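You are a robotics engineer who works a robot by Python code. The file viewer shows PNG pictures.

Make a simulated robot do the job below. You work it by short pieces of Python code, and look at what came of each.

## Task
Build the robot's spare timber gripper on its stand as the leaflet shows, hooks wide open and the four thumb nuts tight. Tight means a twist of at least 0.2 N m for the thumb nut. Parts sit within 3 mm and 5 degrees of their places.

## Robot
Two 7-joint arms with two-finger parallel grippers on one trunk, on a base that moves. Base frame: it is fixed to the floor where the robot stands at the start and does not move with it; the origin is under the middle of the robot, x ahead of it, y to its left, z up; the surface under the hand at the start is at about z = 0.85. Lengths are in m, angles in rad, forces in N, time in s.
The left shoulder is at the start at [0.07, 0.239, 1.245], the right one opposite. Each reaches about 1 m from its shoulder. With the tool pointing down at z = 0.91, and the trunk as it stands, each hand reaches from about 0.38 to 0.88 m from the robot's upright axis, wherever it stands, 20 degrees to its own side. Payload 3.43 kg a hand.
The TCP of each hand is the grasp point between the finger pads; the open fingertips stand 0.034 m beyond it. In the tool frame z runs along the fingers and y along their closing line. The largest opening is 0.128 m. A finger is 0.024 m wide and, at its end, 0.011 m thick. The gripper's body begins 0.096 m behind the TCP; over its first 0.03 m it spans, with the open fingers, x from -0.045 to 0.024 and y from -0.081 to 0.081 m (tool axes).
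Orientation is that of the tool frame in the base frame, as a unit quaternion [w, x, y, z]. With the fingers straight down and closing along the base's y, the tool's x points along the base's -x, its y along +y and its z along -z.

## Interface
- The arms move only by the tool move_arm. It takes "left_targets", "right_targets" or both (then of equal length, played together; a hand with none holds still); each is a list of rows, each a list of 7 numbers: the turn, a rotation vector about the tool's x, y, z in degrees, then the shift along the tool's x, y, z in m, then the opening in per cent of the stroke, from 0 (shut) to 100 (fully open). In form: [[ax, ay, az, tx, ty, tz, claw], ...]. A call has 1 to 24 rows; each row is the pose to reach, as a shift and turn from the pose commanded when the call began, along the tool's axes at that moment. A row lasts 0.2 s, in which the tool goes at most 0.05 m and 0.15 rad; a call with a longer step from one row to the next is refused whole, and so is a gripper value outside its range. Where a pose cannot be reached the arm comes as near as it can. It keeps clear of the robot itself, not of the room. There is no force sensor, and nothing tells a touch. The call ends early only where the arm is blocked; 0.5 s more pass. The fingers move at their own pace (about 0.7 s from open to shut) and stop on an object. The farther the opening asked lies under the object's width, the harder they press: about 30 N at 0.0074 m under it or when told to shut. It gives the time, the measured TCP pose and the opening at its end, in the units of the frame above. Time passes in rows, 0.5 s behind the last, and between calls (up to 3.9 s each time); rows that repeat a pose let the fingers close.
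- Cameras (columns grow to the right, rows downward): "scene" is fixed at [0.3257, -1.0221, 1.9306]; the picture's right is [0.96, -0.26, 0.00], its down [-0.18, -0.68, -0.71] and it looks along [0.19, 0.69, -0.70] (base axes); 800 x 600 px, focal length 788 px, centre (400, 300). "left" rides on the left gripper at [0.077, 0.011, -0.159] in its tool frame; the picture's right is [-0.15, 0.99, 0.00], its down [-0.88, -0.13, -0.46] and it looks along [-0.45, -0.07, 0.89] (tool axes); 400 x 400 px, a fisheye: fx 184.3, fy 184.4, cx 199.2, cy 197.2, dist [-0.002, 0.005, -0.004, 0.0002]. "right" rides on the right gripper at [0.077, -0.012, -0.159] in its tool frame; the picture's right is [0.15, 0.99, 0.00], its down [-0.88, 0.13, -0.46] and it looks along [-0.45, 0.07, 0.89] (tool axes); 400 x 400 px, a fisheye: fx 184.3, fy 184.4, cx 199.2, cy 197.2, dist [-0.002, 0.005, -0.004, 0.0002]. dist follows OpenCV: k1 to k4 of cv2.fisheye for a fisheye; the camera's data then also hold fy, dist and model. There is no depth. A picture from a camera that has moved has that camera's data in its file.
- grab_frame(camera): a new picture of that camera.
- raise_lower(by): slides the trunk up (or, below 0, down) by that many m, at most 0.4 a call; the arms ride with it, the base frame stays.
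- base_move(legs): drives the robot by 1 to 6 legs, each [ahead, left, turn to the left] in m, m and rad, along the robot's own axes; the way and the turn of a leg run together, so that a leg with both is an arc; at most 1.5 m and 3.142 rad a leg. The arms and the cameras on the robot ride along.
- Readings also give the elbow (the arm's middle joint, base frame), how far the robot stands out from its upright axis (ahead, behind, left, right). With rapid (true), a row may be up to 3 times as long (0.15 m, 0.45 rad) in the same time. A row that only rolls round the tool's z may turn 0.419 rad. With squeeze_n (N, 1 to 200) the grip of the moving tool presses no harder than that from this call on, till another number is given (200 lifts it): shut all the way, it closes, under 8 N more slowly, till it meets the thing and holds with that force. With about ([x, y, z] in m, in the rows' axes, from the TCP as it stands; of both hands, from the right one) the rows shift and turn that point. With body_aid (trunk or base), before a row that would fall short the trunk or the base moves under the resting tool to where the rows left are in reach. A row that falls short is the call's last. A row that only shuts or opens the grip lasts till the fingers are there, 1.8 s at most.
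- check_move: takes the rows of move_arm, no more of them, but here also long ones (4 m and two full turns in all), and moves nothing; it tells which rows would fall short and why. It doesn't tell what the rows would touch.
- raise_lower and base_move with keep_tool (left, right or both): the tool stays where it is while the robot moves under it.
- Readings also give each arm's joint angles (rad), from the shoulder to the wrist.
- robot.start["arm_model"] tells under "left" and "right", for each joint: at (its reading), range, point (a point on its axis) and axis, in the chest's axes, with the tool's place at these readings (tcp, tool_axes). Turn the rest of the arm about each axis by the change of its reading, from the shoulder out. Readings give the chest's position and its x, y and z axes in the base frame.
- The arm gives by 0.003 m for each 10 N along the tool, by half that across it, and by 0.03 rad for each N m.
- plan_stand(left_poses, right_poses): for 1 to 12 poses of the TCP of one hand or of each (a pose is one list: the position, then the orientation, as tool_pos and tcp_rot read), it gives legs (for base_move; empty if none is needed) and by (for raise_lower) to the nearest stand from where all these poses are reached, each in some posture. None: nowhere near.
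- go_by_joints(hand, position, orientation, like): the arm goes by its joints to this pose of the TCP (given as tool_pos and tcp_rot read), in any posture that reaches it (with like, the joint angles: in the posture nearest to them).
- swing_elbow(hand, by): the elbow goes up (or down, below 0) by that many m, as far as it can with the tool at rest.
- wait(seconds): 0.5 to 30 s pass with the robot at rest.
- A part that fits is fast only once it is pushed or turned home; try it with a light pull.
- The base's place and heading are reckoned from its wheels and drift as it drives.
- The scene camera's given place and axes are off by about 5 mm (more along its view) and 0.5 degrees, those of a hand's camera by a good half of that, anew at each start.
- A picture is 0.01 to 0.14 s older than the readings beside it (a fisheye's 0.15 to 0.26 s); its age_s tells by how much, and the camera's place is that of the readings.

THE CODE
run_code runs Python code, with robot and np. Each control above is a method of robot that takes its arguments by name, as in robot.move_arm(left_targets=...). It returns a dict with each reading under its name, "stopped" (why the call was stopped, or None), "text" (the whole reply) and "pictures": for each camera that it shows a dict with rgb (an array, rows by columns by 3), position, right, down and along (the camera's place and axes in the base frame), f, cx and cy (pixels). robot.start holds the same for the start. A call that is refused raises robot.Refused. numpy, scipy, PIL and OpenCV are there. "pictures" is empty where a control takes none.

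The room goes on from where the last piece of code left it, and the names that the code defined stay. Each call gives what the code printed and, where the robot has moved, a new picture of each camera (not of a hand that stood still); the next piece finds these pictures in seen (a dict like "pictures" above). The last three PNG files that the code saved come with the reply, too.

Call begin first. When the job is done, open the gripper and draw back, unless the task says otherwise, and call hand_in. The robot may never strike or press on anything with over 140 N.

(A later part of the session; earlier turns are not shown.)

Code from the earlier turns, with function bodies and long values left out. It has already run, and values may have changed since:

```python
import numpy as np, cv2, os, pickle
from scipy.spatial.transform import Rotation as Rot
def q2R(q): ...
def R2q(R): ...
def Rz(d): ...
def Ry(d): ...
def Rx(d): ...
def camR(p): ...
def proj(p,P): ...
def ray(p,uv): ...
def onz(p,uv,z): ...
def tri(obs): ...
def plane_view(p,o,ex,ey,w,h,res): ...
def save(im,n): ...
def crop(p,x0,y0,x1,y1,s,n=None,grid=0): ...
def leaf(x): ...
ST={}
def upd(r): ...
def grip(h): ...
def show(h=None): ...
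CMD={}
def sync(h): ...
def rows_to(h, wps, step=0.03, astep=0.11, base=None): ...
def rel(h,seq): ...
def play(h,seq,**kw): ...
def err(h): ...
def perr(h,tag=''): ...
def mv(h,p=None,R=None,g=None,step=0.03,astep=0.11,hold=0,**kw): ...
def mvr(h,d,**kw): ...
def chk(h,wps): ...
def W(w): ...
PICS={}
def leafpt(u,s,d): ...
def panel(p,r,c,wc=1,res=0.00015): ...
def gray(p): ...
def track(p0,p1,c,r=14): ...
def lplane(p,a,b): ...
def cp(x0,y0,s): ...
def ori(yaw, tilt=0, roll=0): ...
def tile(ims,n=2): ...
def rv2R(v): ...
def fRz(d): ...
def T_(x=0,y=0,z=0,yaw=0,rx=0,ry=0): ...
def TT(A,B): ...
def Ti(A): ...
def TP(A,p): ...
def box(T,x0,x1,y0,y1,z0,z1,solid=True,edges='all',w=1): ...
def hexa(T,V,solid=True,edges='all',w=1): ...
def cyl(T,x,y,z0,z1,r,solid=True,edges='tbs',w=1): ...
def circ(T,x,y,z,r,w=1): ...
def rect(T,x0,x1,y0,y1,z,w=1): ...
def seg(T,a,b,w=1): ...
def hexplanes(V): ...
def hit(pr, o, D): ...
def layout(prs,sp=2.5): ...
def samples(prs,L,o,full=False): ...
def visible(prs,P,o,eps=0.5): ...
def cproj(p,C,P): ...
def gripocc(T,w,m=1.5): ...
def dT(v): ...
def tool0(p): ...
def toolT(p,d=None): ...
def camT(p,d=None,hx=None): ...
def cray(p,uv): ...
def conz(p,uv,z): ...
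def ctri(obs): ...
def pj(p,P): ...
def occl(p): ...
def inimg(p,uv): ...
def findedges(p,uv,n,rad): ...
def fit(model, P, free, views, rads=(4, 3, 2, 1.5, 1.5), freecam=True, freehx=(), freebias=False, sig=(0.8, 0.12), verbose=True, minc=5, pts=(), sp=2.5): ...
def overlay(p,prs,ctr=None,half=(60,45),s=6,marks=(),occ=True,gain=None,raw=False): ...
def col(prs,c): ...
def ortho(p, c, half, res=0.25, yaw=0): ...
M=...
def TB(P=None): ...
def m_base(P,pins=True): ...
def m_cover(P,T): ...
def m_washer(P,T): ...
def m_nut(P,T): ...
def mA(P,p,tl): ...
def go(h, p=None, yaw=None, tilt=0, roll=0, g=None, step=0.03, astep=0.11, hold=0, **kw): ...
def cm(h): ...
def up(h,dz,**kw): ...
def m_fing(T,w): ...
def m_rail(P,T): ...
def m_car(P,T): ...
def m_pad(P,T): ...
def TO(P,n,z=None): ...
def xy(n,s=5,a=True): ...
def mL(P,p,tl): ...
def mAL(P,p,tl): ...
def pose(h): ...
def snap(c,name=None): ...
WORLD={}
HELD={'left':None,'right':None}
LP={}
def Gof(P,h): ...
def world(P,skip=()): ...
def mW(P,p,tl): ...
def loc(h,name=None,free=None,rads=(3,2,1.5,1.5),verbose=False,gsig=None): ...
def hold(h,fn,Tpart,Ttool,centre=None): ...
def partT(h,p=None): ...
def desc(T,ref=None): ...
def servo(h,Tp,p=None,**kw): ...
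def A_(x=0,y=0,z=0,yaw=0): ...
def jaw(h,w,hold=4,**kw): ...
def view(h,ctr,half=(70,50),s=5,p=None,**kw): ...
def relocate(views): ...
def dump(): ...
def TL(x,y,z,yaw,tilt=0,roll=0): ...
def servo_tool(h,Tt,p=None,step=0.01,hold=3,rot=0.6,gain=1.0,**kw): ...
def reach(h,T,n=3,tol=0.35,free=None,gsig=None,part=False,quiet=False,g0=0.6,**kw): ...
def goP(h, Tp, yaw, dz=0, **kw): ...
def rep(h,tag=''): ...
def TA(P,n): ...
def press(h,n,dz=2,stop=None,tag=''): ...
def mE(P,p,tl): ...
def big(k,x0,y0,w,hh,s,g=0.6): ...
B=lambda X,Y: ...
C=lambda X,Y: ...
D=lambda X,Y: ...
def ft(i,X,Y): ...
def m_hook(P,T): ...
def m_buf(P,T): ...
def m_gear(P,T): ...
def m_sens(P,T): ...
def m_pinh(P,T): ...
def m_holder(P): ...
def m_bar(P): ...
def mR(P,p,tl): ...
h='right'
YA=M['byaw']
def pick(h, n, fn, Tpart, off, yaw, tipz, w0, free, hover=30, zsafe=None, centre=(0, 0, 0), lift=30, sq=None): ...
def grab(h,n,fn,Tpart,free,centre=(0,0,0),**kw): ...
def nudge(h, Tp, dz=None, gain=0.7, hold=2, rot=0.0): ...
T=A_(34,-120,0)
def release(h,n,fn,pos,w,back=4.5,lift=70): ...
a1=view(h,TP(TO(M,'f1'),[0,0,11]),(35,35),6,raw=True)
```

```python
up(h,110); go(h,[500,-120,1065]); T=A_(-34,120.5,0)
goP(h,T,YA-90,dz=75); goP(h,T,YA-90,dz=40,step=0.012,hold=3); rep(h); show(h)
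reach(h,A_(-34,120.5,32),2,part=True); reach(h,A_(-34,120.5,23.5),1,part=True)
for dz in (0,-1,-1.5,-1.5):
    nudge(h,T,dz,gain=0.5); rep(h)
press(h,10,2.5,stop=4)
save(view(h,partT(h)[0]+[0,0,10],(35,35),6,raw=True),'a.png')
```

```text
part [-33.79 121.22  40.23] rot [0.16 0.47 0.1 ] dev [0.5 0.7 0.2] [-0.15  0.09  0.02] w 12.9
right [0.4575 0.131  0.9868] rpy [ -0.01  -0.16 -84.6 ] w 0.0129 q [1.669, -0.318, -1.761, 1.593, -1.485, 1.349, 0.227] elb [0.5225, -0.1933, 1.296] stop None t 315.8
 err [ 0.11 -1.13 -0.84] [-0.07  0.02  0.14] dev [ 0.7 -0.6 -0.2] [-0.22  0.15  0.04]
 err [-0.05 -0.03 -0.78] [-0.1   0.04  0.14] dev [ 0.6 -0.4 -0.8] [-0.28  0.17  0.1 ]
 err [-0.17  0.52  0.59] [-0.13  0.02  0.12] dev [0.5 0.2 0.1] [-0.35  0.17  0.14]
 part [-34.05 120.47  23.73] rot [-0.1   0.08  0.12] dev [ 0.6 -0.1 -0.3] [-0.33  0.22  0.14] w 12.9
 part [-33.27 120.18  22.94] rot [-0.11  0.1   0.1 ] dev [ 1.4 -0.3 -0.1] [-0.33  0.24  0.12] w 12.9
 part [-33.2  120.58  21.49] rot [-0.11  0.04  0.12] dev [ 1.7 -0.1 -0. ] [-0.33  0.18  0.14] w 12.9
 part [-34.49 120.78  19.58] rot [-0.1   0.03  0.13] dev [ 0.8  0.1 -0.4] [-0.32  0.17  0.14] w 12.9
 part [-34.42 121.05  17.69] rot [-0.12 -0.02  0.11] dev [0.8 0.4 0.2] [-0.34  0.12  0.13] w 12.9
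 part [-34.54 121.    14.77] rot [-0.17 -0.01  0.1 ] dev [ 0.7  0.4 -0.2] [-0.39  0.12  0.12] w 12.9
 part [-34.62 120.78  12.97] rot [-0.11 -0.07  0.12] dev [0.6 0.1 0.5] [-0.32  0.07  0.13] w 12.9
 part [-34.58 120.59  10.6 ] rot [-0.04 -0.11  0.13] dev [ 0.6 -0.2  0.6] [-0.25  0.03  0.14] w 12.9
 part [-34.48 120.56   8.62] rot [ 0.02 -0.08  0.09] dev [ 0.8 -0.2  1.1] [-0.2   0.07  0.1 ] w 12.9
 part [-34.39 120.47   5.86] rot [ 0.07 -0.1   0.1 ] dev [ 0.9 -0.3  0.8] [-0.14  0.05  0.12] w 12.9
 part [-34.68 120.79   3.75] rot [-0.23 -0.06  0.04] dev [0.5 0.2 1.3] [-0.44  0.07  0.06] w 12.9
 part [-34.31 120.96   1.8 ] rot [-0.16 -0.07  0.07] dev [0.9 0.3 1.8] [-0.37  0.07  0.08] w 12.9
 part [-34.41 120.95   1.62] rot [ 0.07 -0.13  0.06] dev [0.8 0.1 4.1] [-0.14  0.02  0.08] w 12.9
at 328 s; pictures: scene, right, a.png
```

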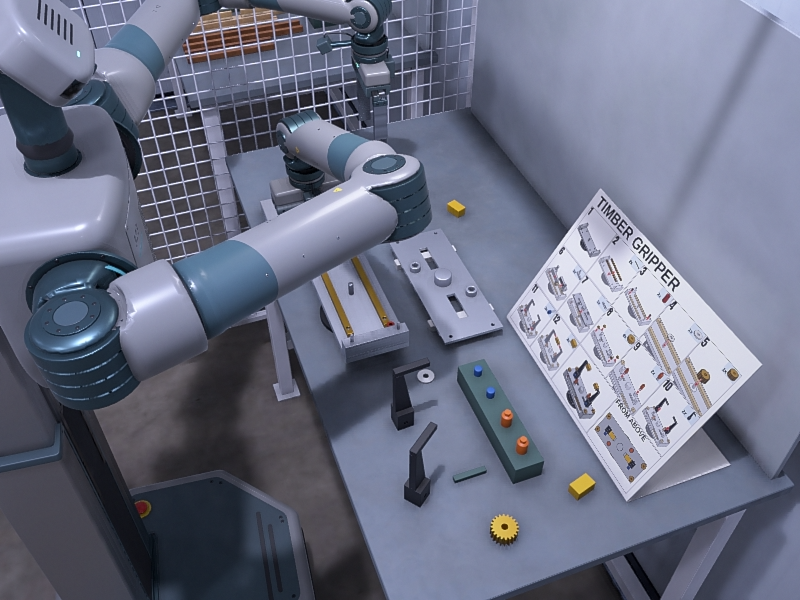

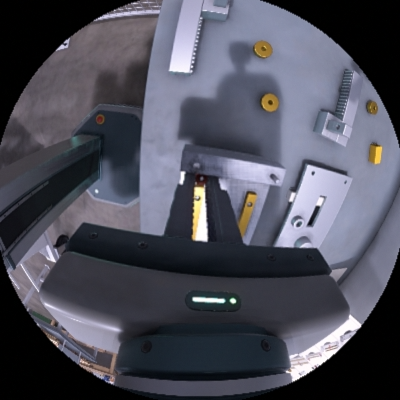

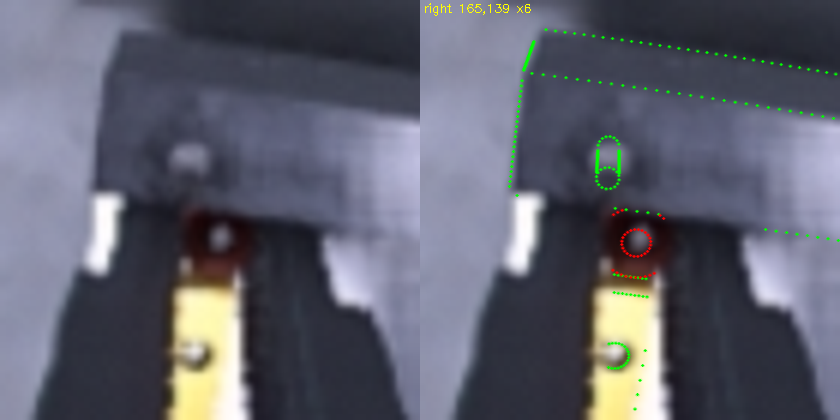

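```python
press(h,1,2.5)
release(h,'f1',m_buf,(-34,120.5,0.3,0),26,back=6)
go(h,[520,0,1040]); go(h,[592,-165,1040],g=W(0.042))
def Twash(): return T_(M['wx'],M['wy'],M['tz'],YA)
pick(h,'washer',m_washer,Twash,(0,0),YA-90,2.5,42,xy('w',1,False))
for i in range(4):
    up(h,-1,hold=2); p=loc(h); print(np.round(toolT(p)[0],2),np.round(p['dev'],2))
save(view(h,Twash()[0],(45,35),6,raw=True),'a.png')
```

```text
part [-34.34 120.99   1.66] rot [ 0.15 -0.03  0.09] dev [0.9 0.1 6.6] [-0.06  0.13  0.1 ] w 12.9
open 25.9
wx=593.02(0.19) wy=-168.07(0.21) | [(961, 0.27)]
dev [ 0.2 -0.9  1.2]
 err [-0.61  0.84 -0.41] [-0.32 -0.01  0.01] dev [-0.2  0.2 -0.1] [-0.52  0.04  0.06]
 err [-0.22 -0.58  0.53] [ 0.15 -0.14  0.03] dev [-0.1 -0.7  0.6] [-0.18 -0.1   0.08]
 err [-0.15  0.59 -0.5 ] [ 0.21 -0.12  0.08] dev [-0.3 -0.   0. ] [-0.06 -0.14  0.14]
wx=593.05(0.17) wy=-167.91(0.20) | [(837, 0.24)]
[ 593.11 -168.36  885.75] [-0.02 -0.93  0.5 ]
[ 592.86 -168.25  884.92] [-0.28 -0.82  0.67]
[ 593.09 -168.23  884.79] [-0.04 -0.8   1.53]
[ 592.98 -168.11  884.66] [-0.15 -0.68  2.4 ]
at 343 s; pictures: scene, right, a.png
```

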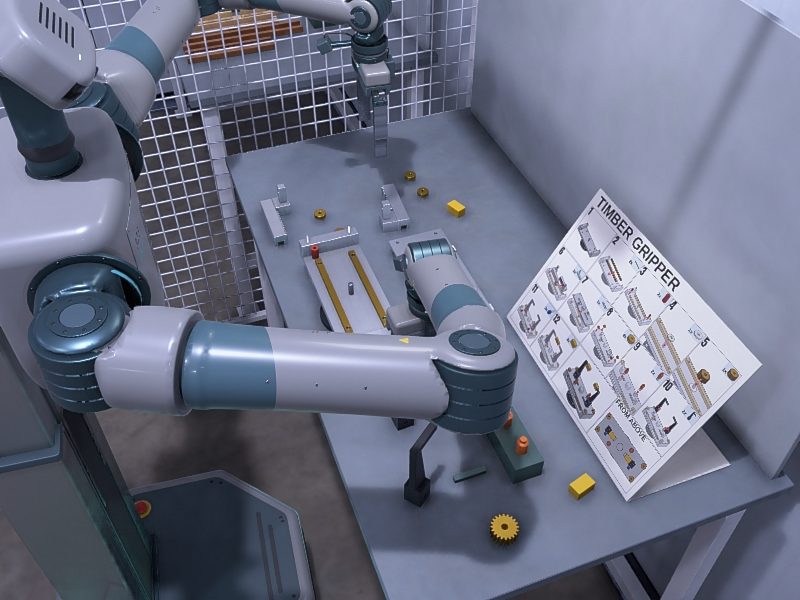

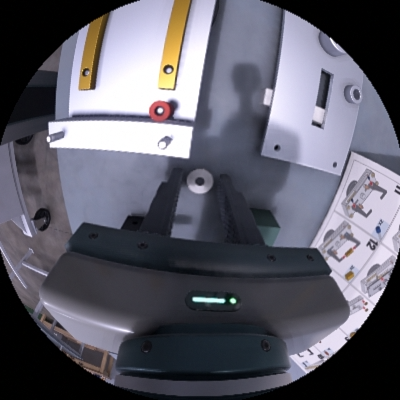

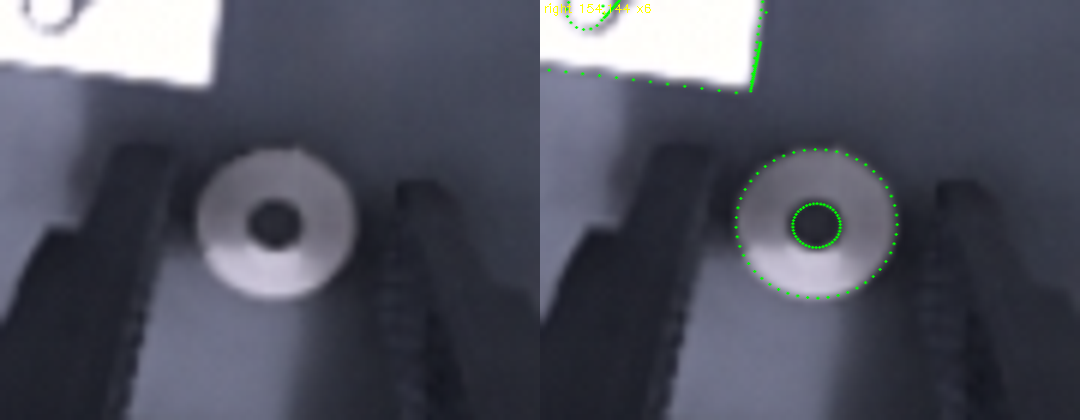

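```python
up(h,2.0,hold=2)
grab(h,'washer',m_washer,Twash,None,squeeze_n=15)
print(jaw(h,0,3))
up(h,30,step=0.01,hold=2); p=loc(h,gsig=(.8,.3,0,0,0,0)); print(grip(h))
save(view(h,partT(h)[0],(45,35),6,raw=True),'a.png')
```

```text
w 29.0 dev [-0.4 -0.9  0.9]
G [ 0.47  0.   34.83]
29.0
gr0=0.18(0.21) gr1=0.09(0.22) | [(934, 0.28)]
0.029
at 348 s; pictures: scene, right, a.png
```

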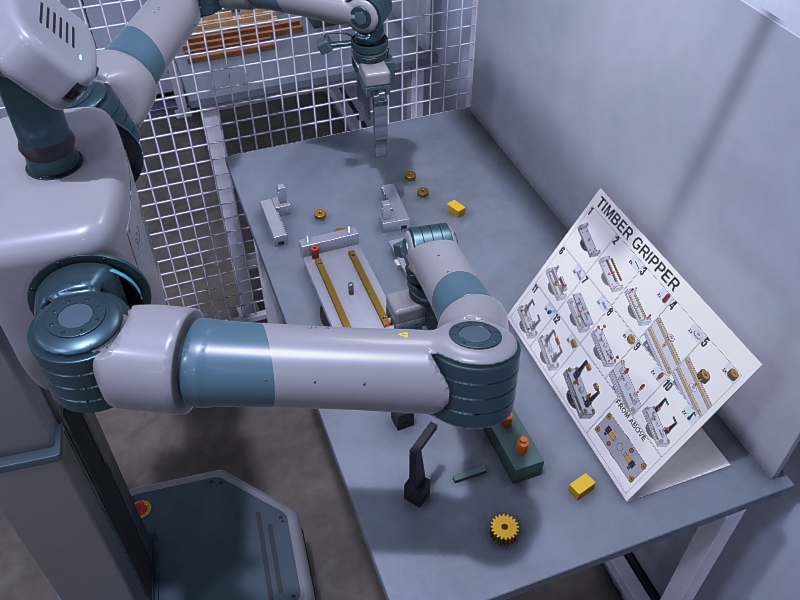

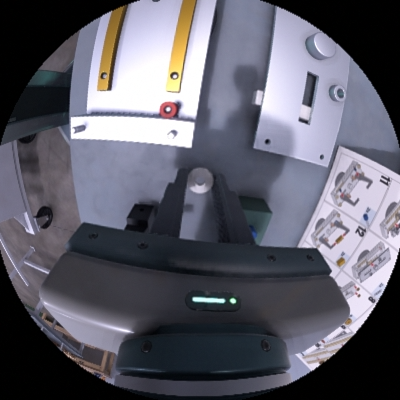

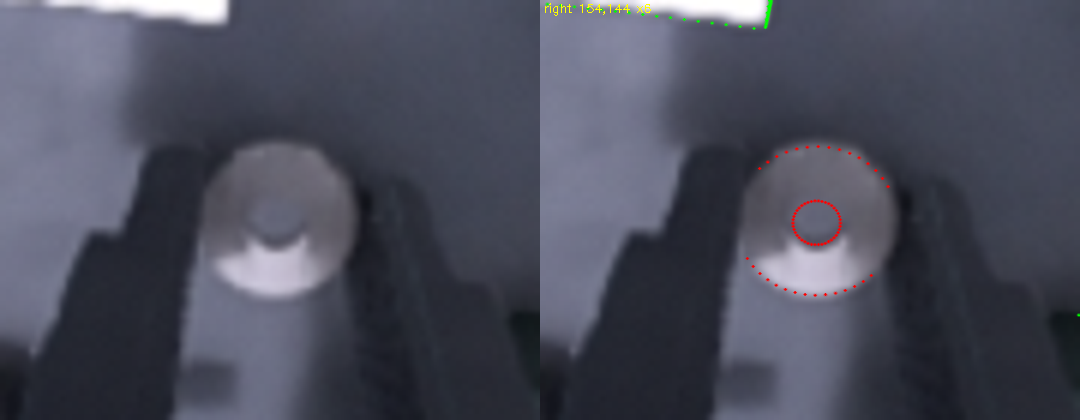

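```python
up(h,110,step=0.02); go(h,[530,-30,1020],YA); T=A_(0,0,0,90)
goP(h,T,YA,dz=60); goP(h,T,YA,dz=40,step=0.012,hold=3); rep(h)
reach(h,A_(0,0,34,90),1,part=True); reach(h,A_(0,0,29,90),1,part=True)
for dz in (0,-1):
    nudge(h,T,dz,gain=0.5); rep(h)
save(view(h,partT(h)[0],(45,35),6,raw=True),'a.png')
```

```text
part [-0.27 -0.47 39.36] rot [ 0.14  0.18 89.9 ] dev [-0.1 -0.5 -0.6] [-0.18  0.03 -0.09] w 29.0
 err [ 0.88 -0.14 -1.42] [-0.03  0.19 -0.1 ] dev [ 0.9 -0.7 -1.6] [-0.26  0.2  -0.1 ]
 err [ 0.25  0.45 -0.63] [-0.04  0.23 -0.11] dev [ 0.9 -0.1 -1.7] [-0.28  0.31 -0.14]
 part [ 0.28  0.28 28.32] rot [ 0.16  0.2  89.9 ] dev [ 1.  -0.1 -1.7] [-0.3   0.31 -0.14] w 29.0
 part [ 0.77 -0.6  28.43] rot [ 0.21  0.25 89.9 ] dev [ 1.7 -0.7 -0.6] [-0.3   0.37 -0.14] w 29.0
at 359 s; pictures: scene, right, a.png
```

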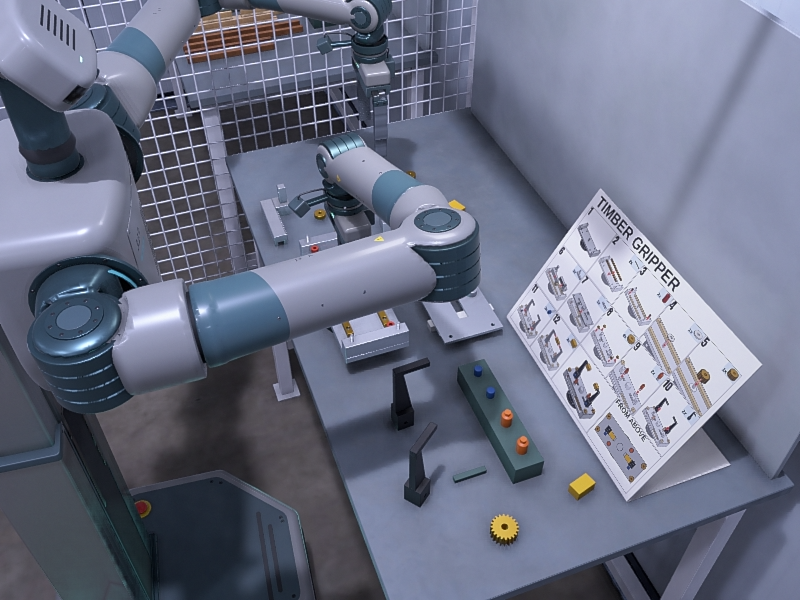

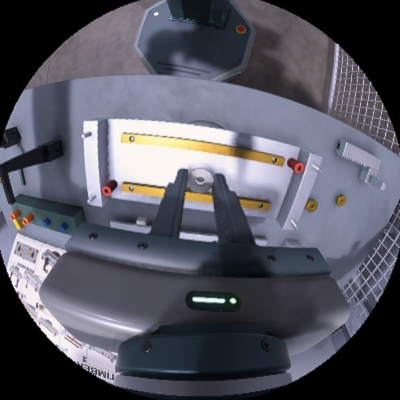

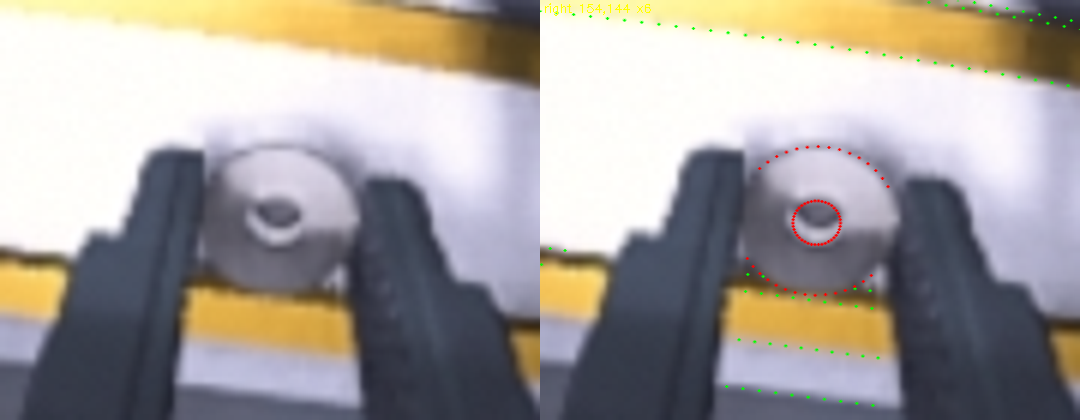

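```python
upd(robot.wait(seconds=1)); rep(h,'after wait')
nudge(h,T,-1.5,gain=0.5); rep(h)
nudge(h,T,-1.5,gain=0.5); rep(h)
press(h,3,1.5,stop=2.5)
save(view(h,partT(h)[0],(45,35),6,raw=True),'a.png')
```

```text
after wait part [ 0.8  -0.66 28.45] rot [ 0.2   0.25 89.9 ] dev [ 1.8 -0.8 -0.6] [-0.3   0.37 -0.13] w 29.0
 part [ 0.6  -0.34 26.73] rot [ 0.16  0.19 89.9 ] dev [ 1.9 -0.8 -0.8] [-0.28  0.3  -0.13] w 29.0
 part [-0.01 -0.58 25.56] rot [ 0.16  0.16 89.9 ] dev [ 1.7 -1.2 -0.5] [-0.26  0.29 -0.14] w 29.0
 part [-0.13 -0.41 24.59] rot [ 0.16  0.18 89.9 ] dev [ 1.5 -1.1  0.1] [-0.28  0.3  -0.14] w 29.0
 part [-0.1  -0.05 23.59] rot [ 0.13  0.18 89.89] dev [ 1.5 -0.7  0.6] [-0.3   0.28 -0.14] w 29.0
 part [ 0.54  0.04 21.76] rot [ 0.21  0.25 89.91] dev [ 2.2 -0.5  0.2] [-0.3   0.37 -0.12] w 29.0
at 364 s; pictures: scene, right, a.png
```

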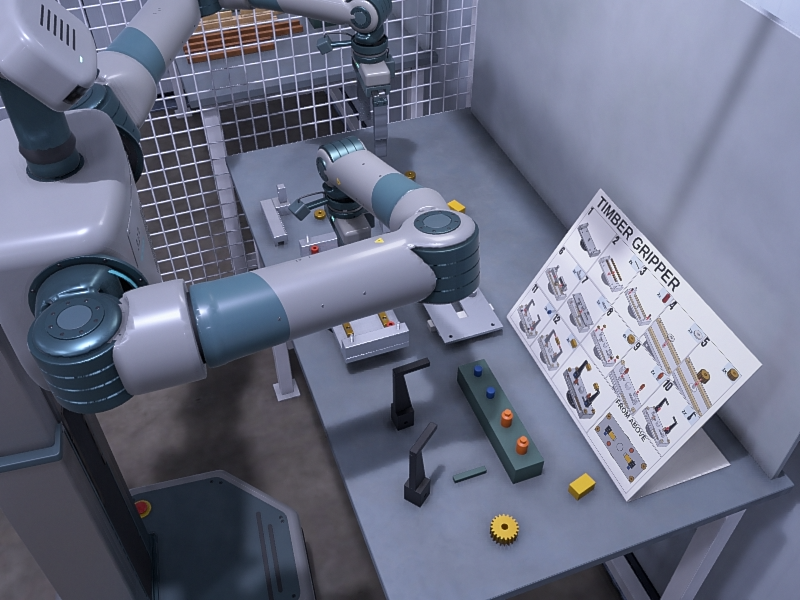

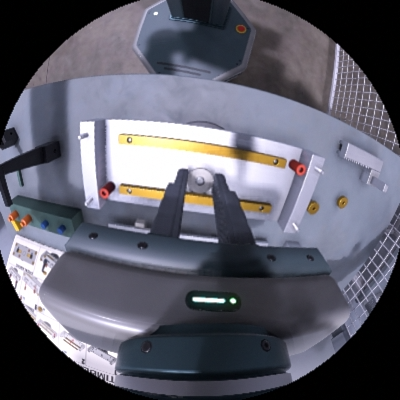

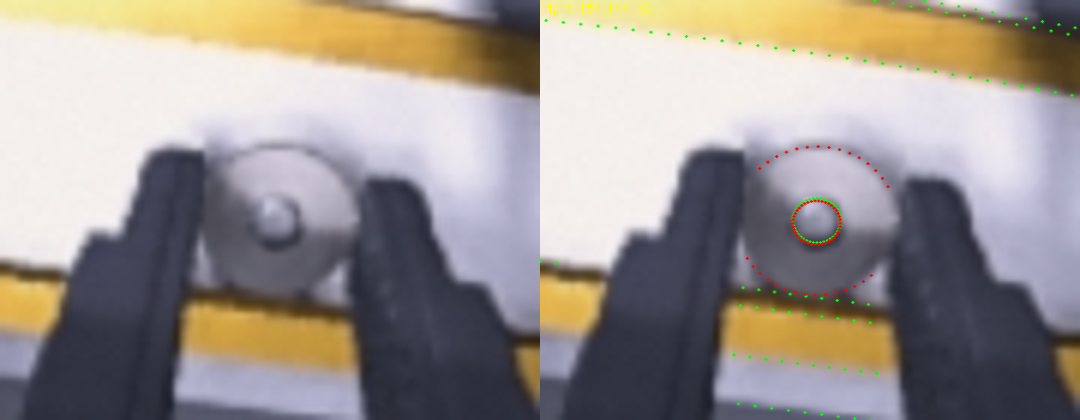

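```python
up(h,-16,step=0.004,hold=2); rep(h); press(h,5,1.5,stop=1.8)
release(h,'wa',m_washer,(0,0,0.4,0),42,back=2.2,lift=60); rep(h)
a1=view(h,TB()[0],(45,35),6,raw=True)
go(h,[560,-100,1065]); go(h,[640,-480,1065],g=W(0.06),squeeze_n=200)
go(h,[M['g0x']+30,M['g0y'],960],step=0.02,hold=3); p=loc(h,'G0',free=xy('g0',1,False))
save(tile([a1,ortho(p,(M['g0x'],M['g0y'],M['tz']+M['gh']),(26,26),0.1)]),'a.png')
```

```text
part [ 0.53 -0.3   6.48] rot [ 0.29  0.39 89.91] dev [ 2.3 -0.8  1. ] [-0.35  0.51 -0.12] w 29.0
 part [ 0.69 -0.21  4.54] rot [ 0.31  0.32 89.9 ] dev [ 2.4 -0.8  0.5] [-0.29  0.48 -0.14] w 29.0
 part [0.63 0.02 2.17] rot [ 0.17  0.26 89.87] dev [ 2.3 -0.5 -0.4] [-0.33  0.35 -0.17] w 29.0
 part [0.56 0.22 0.84] rot [ 0.11  0.23 89.89] dev [ 2.2 -0.3 -0.2] [-0.34  0.29 -0.14] w 29.0
 part [ 0.11  0.31 -0.39] rot [ 0.11  0.24 89.89] dev [ 1.7 -0.3  0.1] [-0.35  0.3  -0.14] w 29.0
 part [ 0.13  0.27 -0.45] rot [ 0.1   0.19 89.89] dev [ 1.7 -0.3  1.5] [-0.32  0.26 -0.15] w 29.0
open 41.9
 tool [ 1.39 -0.3  95.04] rot [ 0.3  -0.18 -0.12] dev [ 2.3 -0.9 -0. ] [ 0.21  0.1  -0.16] w 41.9
g0x=621.03(0.27) g0y=-486.46(0.27) | [(1552, 0.22)]
at 379 s; pictures: scene, right
```

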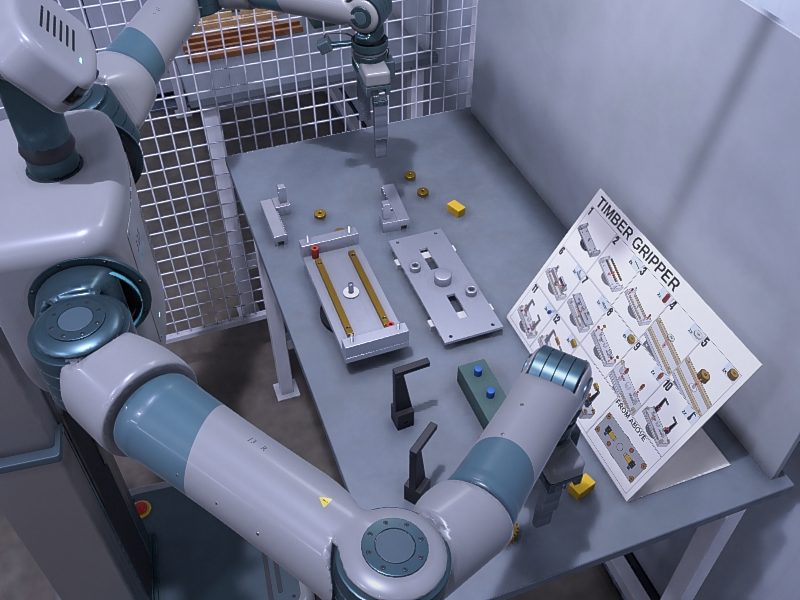

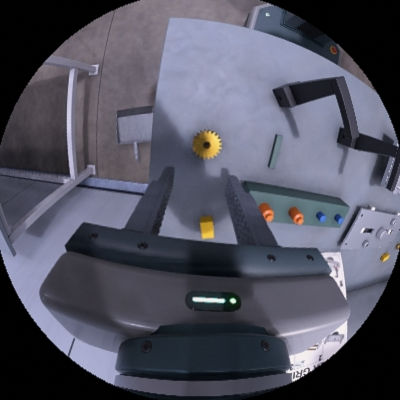

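```python
def samp(p,X):
    uv=pj(p,X).astype(np.float32); return cv2.remap(p['rgb'].astype(np.float32),uv[None,:,0],uv[None,:,1],cv2.INTER_CUBIC)[0]
def gearphase(p,c,N=None,rs=(17.5,18.5,19.5),sel=None):
    a=np.arange(360)*np.pi/180; s=0
    for r in rs:
        v=samp(p,np.c_[c[0]+r*np.cos(a),c[1]+r*np.sin(a),0*a+c[2]]); s=s+(v[:,0]-v[:,2])
    s=s-cv2.GaussianBlur(np.tile(s,3)[None],(0,0),12)[0,360:720]
    if sel is not None: s=s*sel(np.degrees(a))
    F=np.array([(s*np.exp(1j*n*a)).sum() for n in range(40)]); n=N or 10+abs(F[10:]).argmax()
    return n,np.degrees(np.angle(F[n]))/n,abs(F[n])/360
for k in('G0','Rs1','F5','F6'): print(k,gearphase(PICS[k],(M['g0x'],M['g0y'],M['tz']+M['gh'])))
ims=[ortho(PICS['G0'],(M['g0x'],M['g0y'],M['tz']+M['gh']),(26,26),0.1),a1]
save(tile(ims),'a.png')
ims=[]
for k,n in(('C8','k1'),('Ls4','k1'),('Ls2','k0'),('Rs6','k0')):
    T=TO(M,n); ims.append(ortho(PICS[k],TP(T,[-22,-47,M['kz']]),(75,15),0.1,yaw=M[n+'a']))
save(tile(ims,1),'b.png')
```

```text
G0 (np.int64(20), np.float64(2.6771521496405044), np.float64(7.537641534755125))
Rs1 (np.int64(20), np.float64(2.2320503340680045), np.float64(2.6420617601192995))
F5 (np.int64(20), np.float64(2.4556118577333557), np.float64(5.709950878808501))
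F6 (np.int64(20), np.float64(2.599116644033205), np.float64(2.0831075523180265))
at 379 s; pictures: b.png
```

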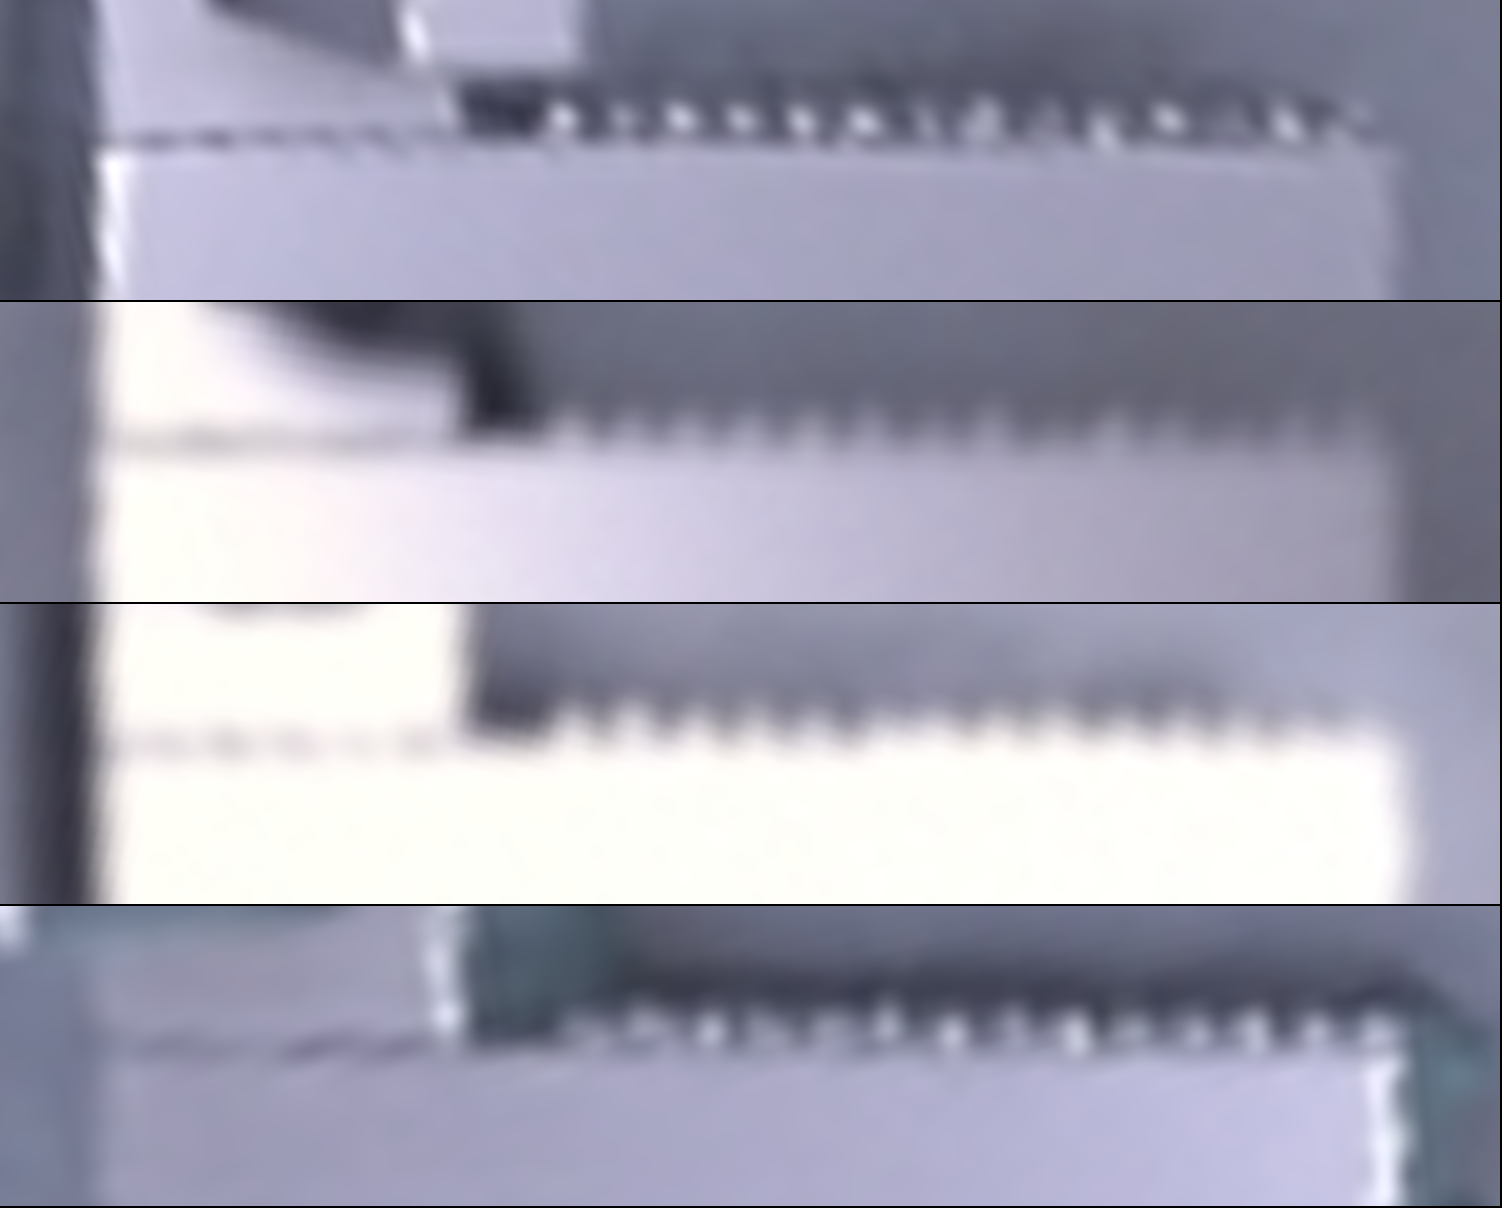

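```python
def rackphase(p,T,xs=(-20.5,-19.5,-18.5),z=None,pitch=None):
    y=np.arange(-108,-28,0.1); s=0
    for x in xs: s=s+samp(p,TP(T,np.c_[0*y+x,y,0*y+(z or M['kz'])])).mean(1)
    s=s-cv2.GaussianBlur(s[None],(0,0),40)[0]; ps=np.arange(5.8,6.4,0.005) if pitch is None else [pitch]
    F=np.array([(s*np.exp(2j*np.pi*(y+68)/q)).sum() for q in ps]); i=abs(F).argmax(); return round(ps[i],3),round(-68+np.angle(F[i])/2/np.pi*ps[i],2),round(abs(F[i])/len(y),1)
for k,n in(('C8','k1'),('Ls4','k1'),('Ls5','k1'),('Ls3','k1'),('Ls2','k0'),('Ls1','k0'),('Rs6','k0')): print(k,rackphase(PICS[k],TO(M,n)))
def Tg(): return T_(M['g0x'],M['g0y'],M['tz'],2.55)
M['gr']=19.8
pick(h,'g0',m_gear,Tg,(0,0),11.55,6,58,xy('g0',1,False))
grab(h,'g0',m_gear,Tg,None)
up(h,40,step=0.01,hold=2); p=loc(h,gsig=(.6,.3,0,0,0,0)); T=partT(h)
print(gearphase(p,TP(T,[0,0,M['gh']]),20),np.degrees(np.arctan2(T[1][1,0],T[1][0,0])))
save(view(h,partT(h)[0],(45,35),6,raw=True),'a.png')
```

```text
C8 (np.float64(6.045), np.float64(-70.56), np.float64(38.8))
Ls4 (np.float64(6.045), np.float64(-65.26), np.float64(11.9))
Ls5 (np.float64(6.085), np.float64(-66.07), np.float64(19.7))
Ls3 (np.float64(6.04), np.float64(-65.3), np.float64(12.4))
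Ls2 (np.float64(6.08), np.float64(-65.86), np.float64(17.3))
Ls1 (np.float64(6.07), np.float64(-66.2), np.float64(20.6))
Rs6 (np.float64(6.055), np.float64(-67.22), np.float64(31.7))
g0x=621.13(0.28) g0y=-486.62(0.26) | [(976, 0.22)]
dev [ 2.1 -1.3  1.4]
 err [-0.58  1.71 -0.39] [0.27 0.17 0.11] dev [ 0.7  0.7 -0.2] [0.08 0.29 0.03]
 err [ 0.11 -0.14  0.33] [ 0.12 -0.29  0.08] dev [ 1.1 -0.1  0.3] [ 0.04 -0.1   0.05]
g0x=621.11(0.30) g0y=-486.54(0.28) | [(712, 0.24)]
w 37.900000000000006 dev [0.6 0.2 0.4]
G [-0.11  0.   40.47]
gr0=-0.06(0.22) gr1=0.07(0.20) | [(998, 0.2)]
(20, np.float64(2.5227947964608246), np.float64(12.363186970574557)) 2.587126282232676
at 385 s; pictures: scene, right, a.png
```

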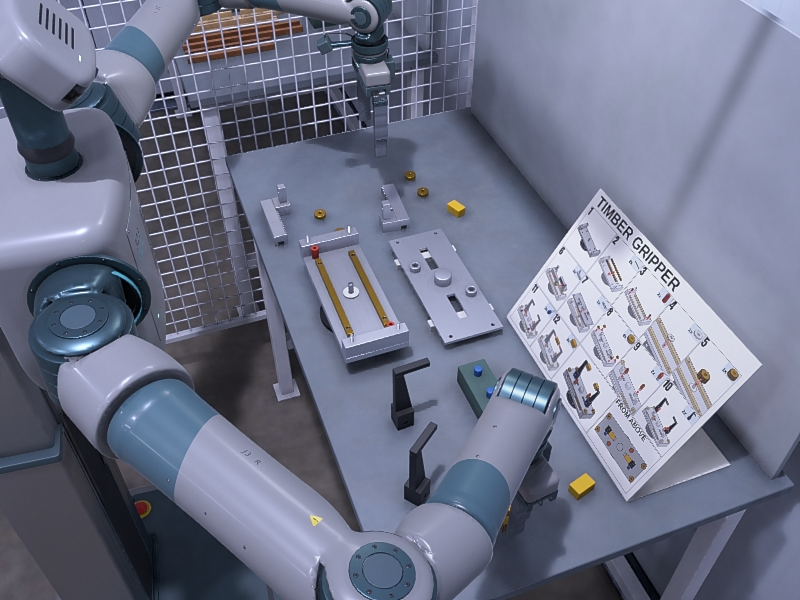

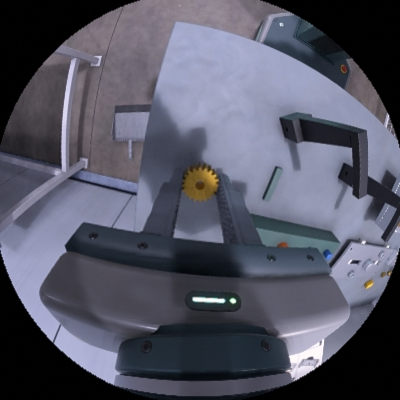

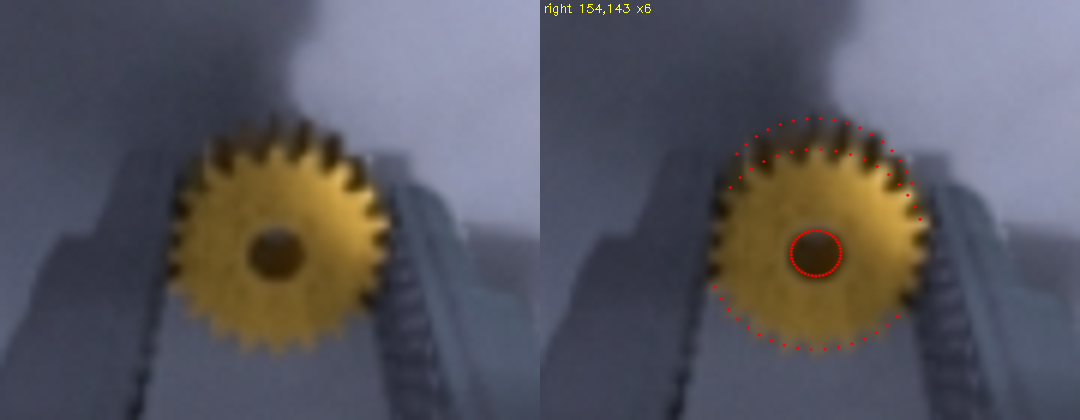

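```python
up(h,135); go(h,[560,-100,1065]); T=A_(0,0,0,-1.2); yw=11.55+(YA-1.2-2.55)
goP(h,T,yw,dz=65); goP(h,T,yw,dz=40,step=0.012,hold=3); rep(h)
reach(h,A_(0,0,34,-1.2),1,part=True); reach(h,A_(0,0,29,-1.2),1,part=True)
for dz in (0,-1,-1.5,-1.5):
    nudge(h,T,dz,gain=0.5); rep(h)
press(h,3,2,stop=2.5)
save(view(h,partT(h)[0],(45,35),6,raw=True),'a.png')
```

```text
part [ 0.75  1.31 40.49] rot [-0.04  0.08 -1.39] dev [0.7 1.4 0.5] [-0.01 -0.16 -0.12] w 37.9
 err [-0.06  0.18 -0.51] [-0.07  0.1  -0.22] dev [ 0.8  1.1 -0.2] [-0.12  0.15 -0.28]
 err [ 0.31 -1.4  -0.34] [-0.11  0.22  0.25] dev [ 1.3 -0.3 -0.4] [-0.19  0.31  0.1 ]
 part [ 0.12 -1.49 28.65] rot [-0.1   0.22 -0.92] dev [ 1.4 -1.1 -0.4] [-0.2   0.3   0.13] w 37.9
 part [-0.5   0.19 28.15] rot [-0.08  0.15 -0.9 ] dev [ 0.7 -0.2  0.1] [-0.18  0.23  0.14] w 37.9
 part [ 0.1  -0.09 26.48] rot [-0.08  0.18 -0.91] dev [ 1.1 -0.4 -0. ] [-0.18  0.26  0.14] w 37.9
 part [-0.11  0.22 24.61] rot [-0.19  0.19 -0.91] dev [ 0.9 -0.  -0.4] [-0.29  0.26  0.13] w 37.9
 part [ 0.18  0.02 22.45] rot [-0.28  0.38 -0.92] dev [ 1.3 -0.1 -0.6] [-0.4   0.45  0.13] w 37.9
 part [ 0.01  0.13 21.  ] rot [-0.19  0.21 -0.9 ] dev [ 1.  -0.1 -0. ] [-0.29  0.28  0.14] w 37.9
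 part [ 0.21 -0.03 19.8 ] rot [-0.26  0.36 -0.93] dev [ 1.3 -0.2  0.8] [-0.37  0.42  0.12] w 37.9
at 400 s; pictures: scene, right, a.png
```

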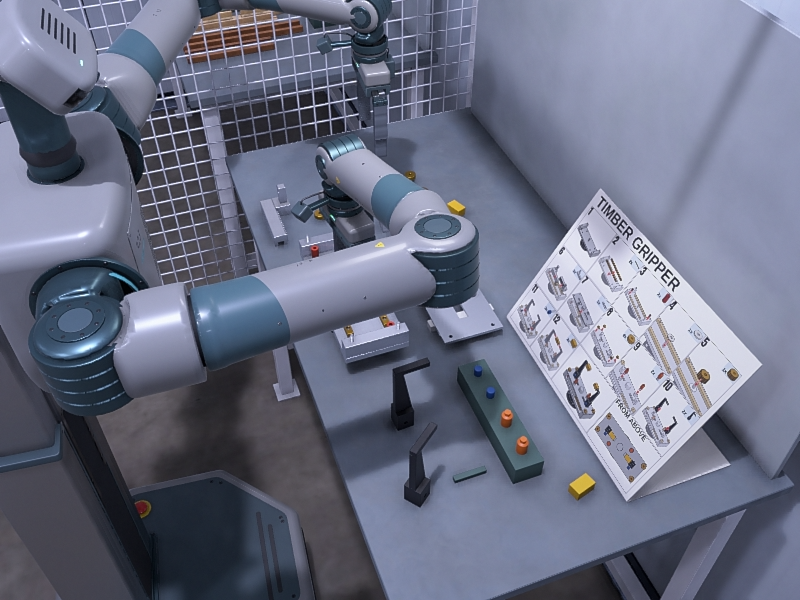

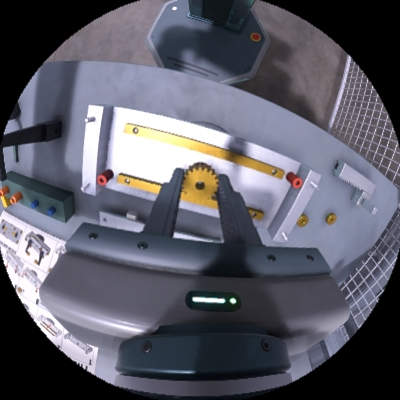

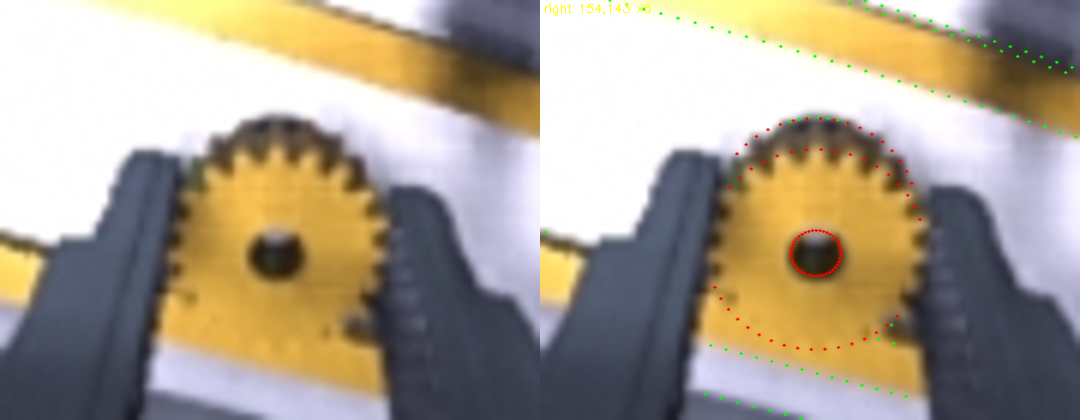

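```python
up(h,-12,step=0.004,hold=2); rep(h); press(h,5,1.5,stop=2.2)
release(h,'g0',m_gear,(0,0,4,0),54,back=2.2,lift=50); p=rep(h)
print(np.array(gearphase(p,TP(TB(),[0,0,4+M['gh']]),20))-[0,YA,0])
save(view(h,TP(TB(),[0,0,20]),(45,35),6,raw=True),'a.png')
go(h,[560,-60,1070],0); go(h,[640,-330,1080],0,g=100); dump()
h='left'
T0=TO(M,'k0'); q=TP(T0,[-33,-45,44])
print(chk(h,[((q+[30,0,110])/1000,ori(-84.7)),(q/1000,ori(-84.7)),((q+[0,0,110])/1000,ori(-84.7)),(TP(TB(),[-33,48,110])/1000,ori(-84.5)),(TP(TB(),[-33,48,44])/1000,ori(-84.5))]))
```

```text
part [0.06 0.03 6.89] rot [-0.26  0.29 -0.92] dev [ 1.1 -0.2 -0.1] [-0.36  0.36  0.13] w 37.9
 part [ 0.13 -0.08  5.24] rot [-0.16  0.26 -0.87] dev [ 1.2 -0.3 -0.3] [-0.27  0.34  0.17] w 37.9
 part [ 0.19 -0.14  4.85] rot [-0.1   0.21 -0.87] dev [ 1.2 -0.4  0.8] [-0.2   0.29  0.17] w 37.9
 part [ 0.2  -0.09  4.85] rot [-0.09  0.2  -0.9 ] dev [ 1.2 -0.4  2.3] [-0.18  0.28  0.15] w 37.9
open 53.8
 tool [-0.01  0.1  93.95] rot [0.08 0.07 8.09] dev [ 1.2 -0.2 -1.2] [-0.06  0.4   0.05] w 53.8
[20.     -1.389   1.7886]
left hand would fall short: row 4 (row 4: joint 4 at its end (1 is at the shoulder); short by 0.186 m and 0.0 rad; another posture of the arm reaches the last pose; with body_aid the robot looks for a place from which the rows are in reach)
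at 411 s; pictures: scene, right, a.png
```

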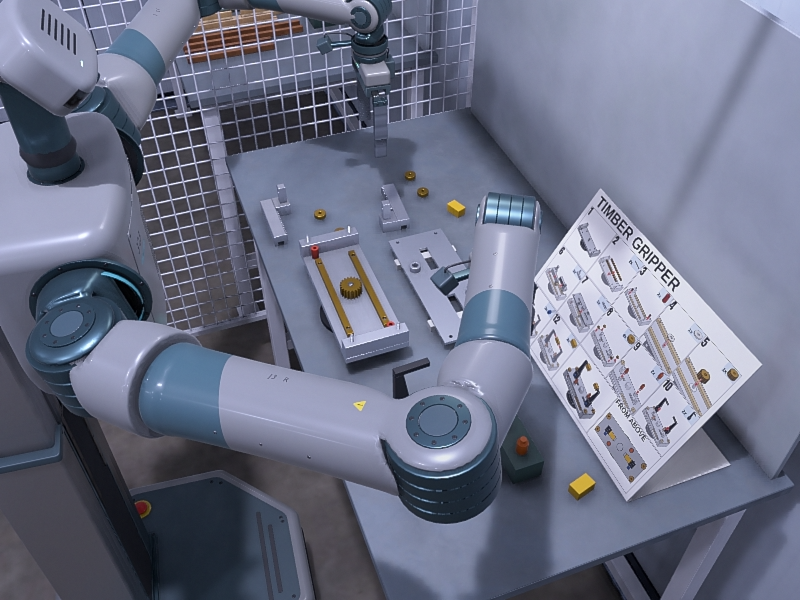

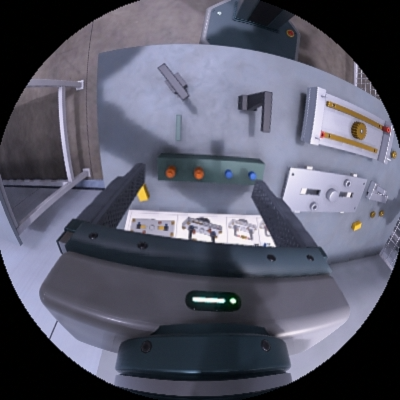

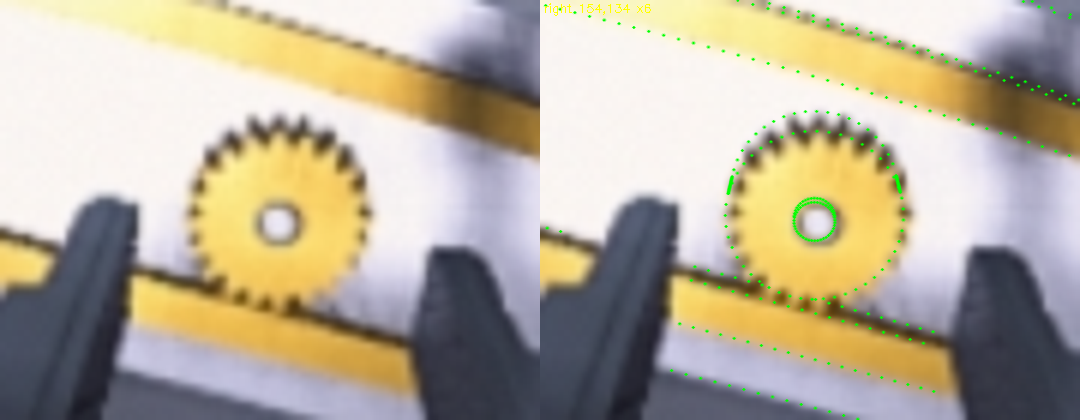

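```python
M.update(g0z=4.5,gh=19.3,gr=20.3,kz=23.8,kz2=23.8,kpz=63.8)
print(chk(h,[(np.array([.5,.33,1.0]),ori(-84.7)),((q+[0,0,80])/1000,ori(-84.7)),(q/1000,ori(-84.7)),((q+[0,0,80])/1000,ori(-84.7)),(np.array([.5,.3,1.01]),ori(-84.7)),(np.array([.53,.15,1.01]),ori(-84.7)),(TP(TB(),[-33,48,105])/1000,ori(-84.5)),(TP(TB(),[-33,48,44])/1000,ori(-84.5))]))
```

```text
every row is in reach
at 411 s; pictures: scene
```

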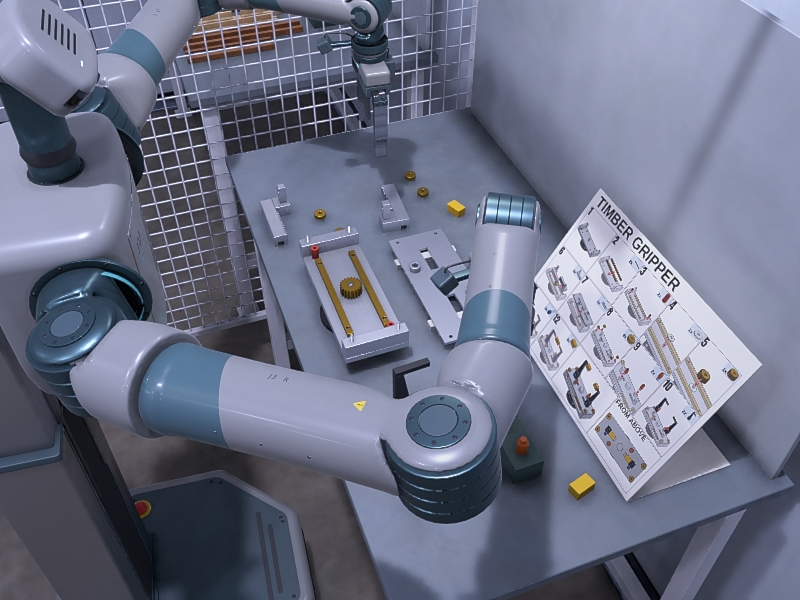

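```python
go(h,[500,330,1000],-84.7,g=W(0.048)); go(h,q+[0,0,80]); show(h)
def Tk0(): return TO(M,'k0')
pick(h,'k0',m_car,Tk0,(-32.5,-45),lambda:M['k0a']-90,11,48,xy('k0',1))
print(rackphase(LP[h],Tk0()))
save(view(h,TP(Tk0(),[-30,-40,20]),(60,75),5,raw=True),'a.png'); show(h)
```

```text
left [0.3956 0.3154 0.9753] rpy [ -0.01  -0.16 -84.92] w 0.0477 q [1.641, 1.597, -1.82, 2.459, 1.429, -1.456, -0.609] elb [0.1536, 0.5505, 1.2519] stop None t 415.8
k0x=425.04(0.27) k0y=363.49(0.28) k0a=5.12(0.17) | [(561, 0.26)]
dev [-2.9 -0.6 -0.9]
 err [ 0.56  1.28 -0.87] [-0.31  0.07 -0.12] dev [-0.8  0.2 -0.8] [-0.37  0.08 -0.22]
 err [1.08 0.44 0.57] [ 0.16  0.   -0.08] dev [0.1 0.1 0.1] [-0.02  0.04 -0.23]
 err [ 0.04 -0.37  0.73] [ 0.15 -0.02 -0.07] dev [-0.  -0.3  0.8] [ 0.03  0.02 -0.26]
k0x=425.04(0.29) k0y=363.64(0.25) k0a=5.30(0.17) | [(408, 0.32)]
(np.float64(6.105), np.float64(-65.1), np.float64(29.2))
left [0.3975 0.3156 0.8956] rpy [  0.01   0.16 -84.92] w 0.0477 q [1.468, 1.534, -1.927, 2.393, 1.216, -1.271, -0.565] elb [0.1741, 0.5479, 1.2435] stop None t 420.1
at 420 s; pictures: scene, left, a.png
```

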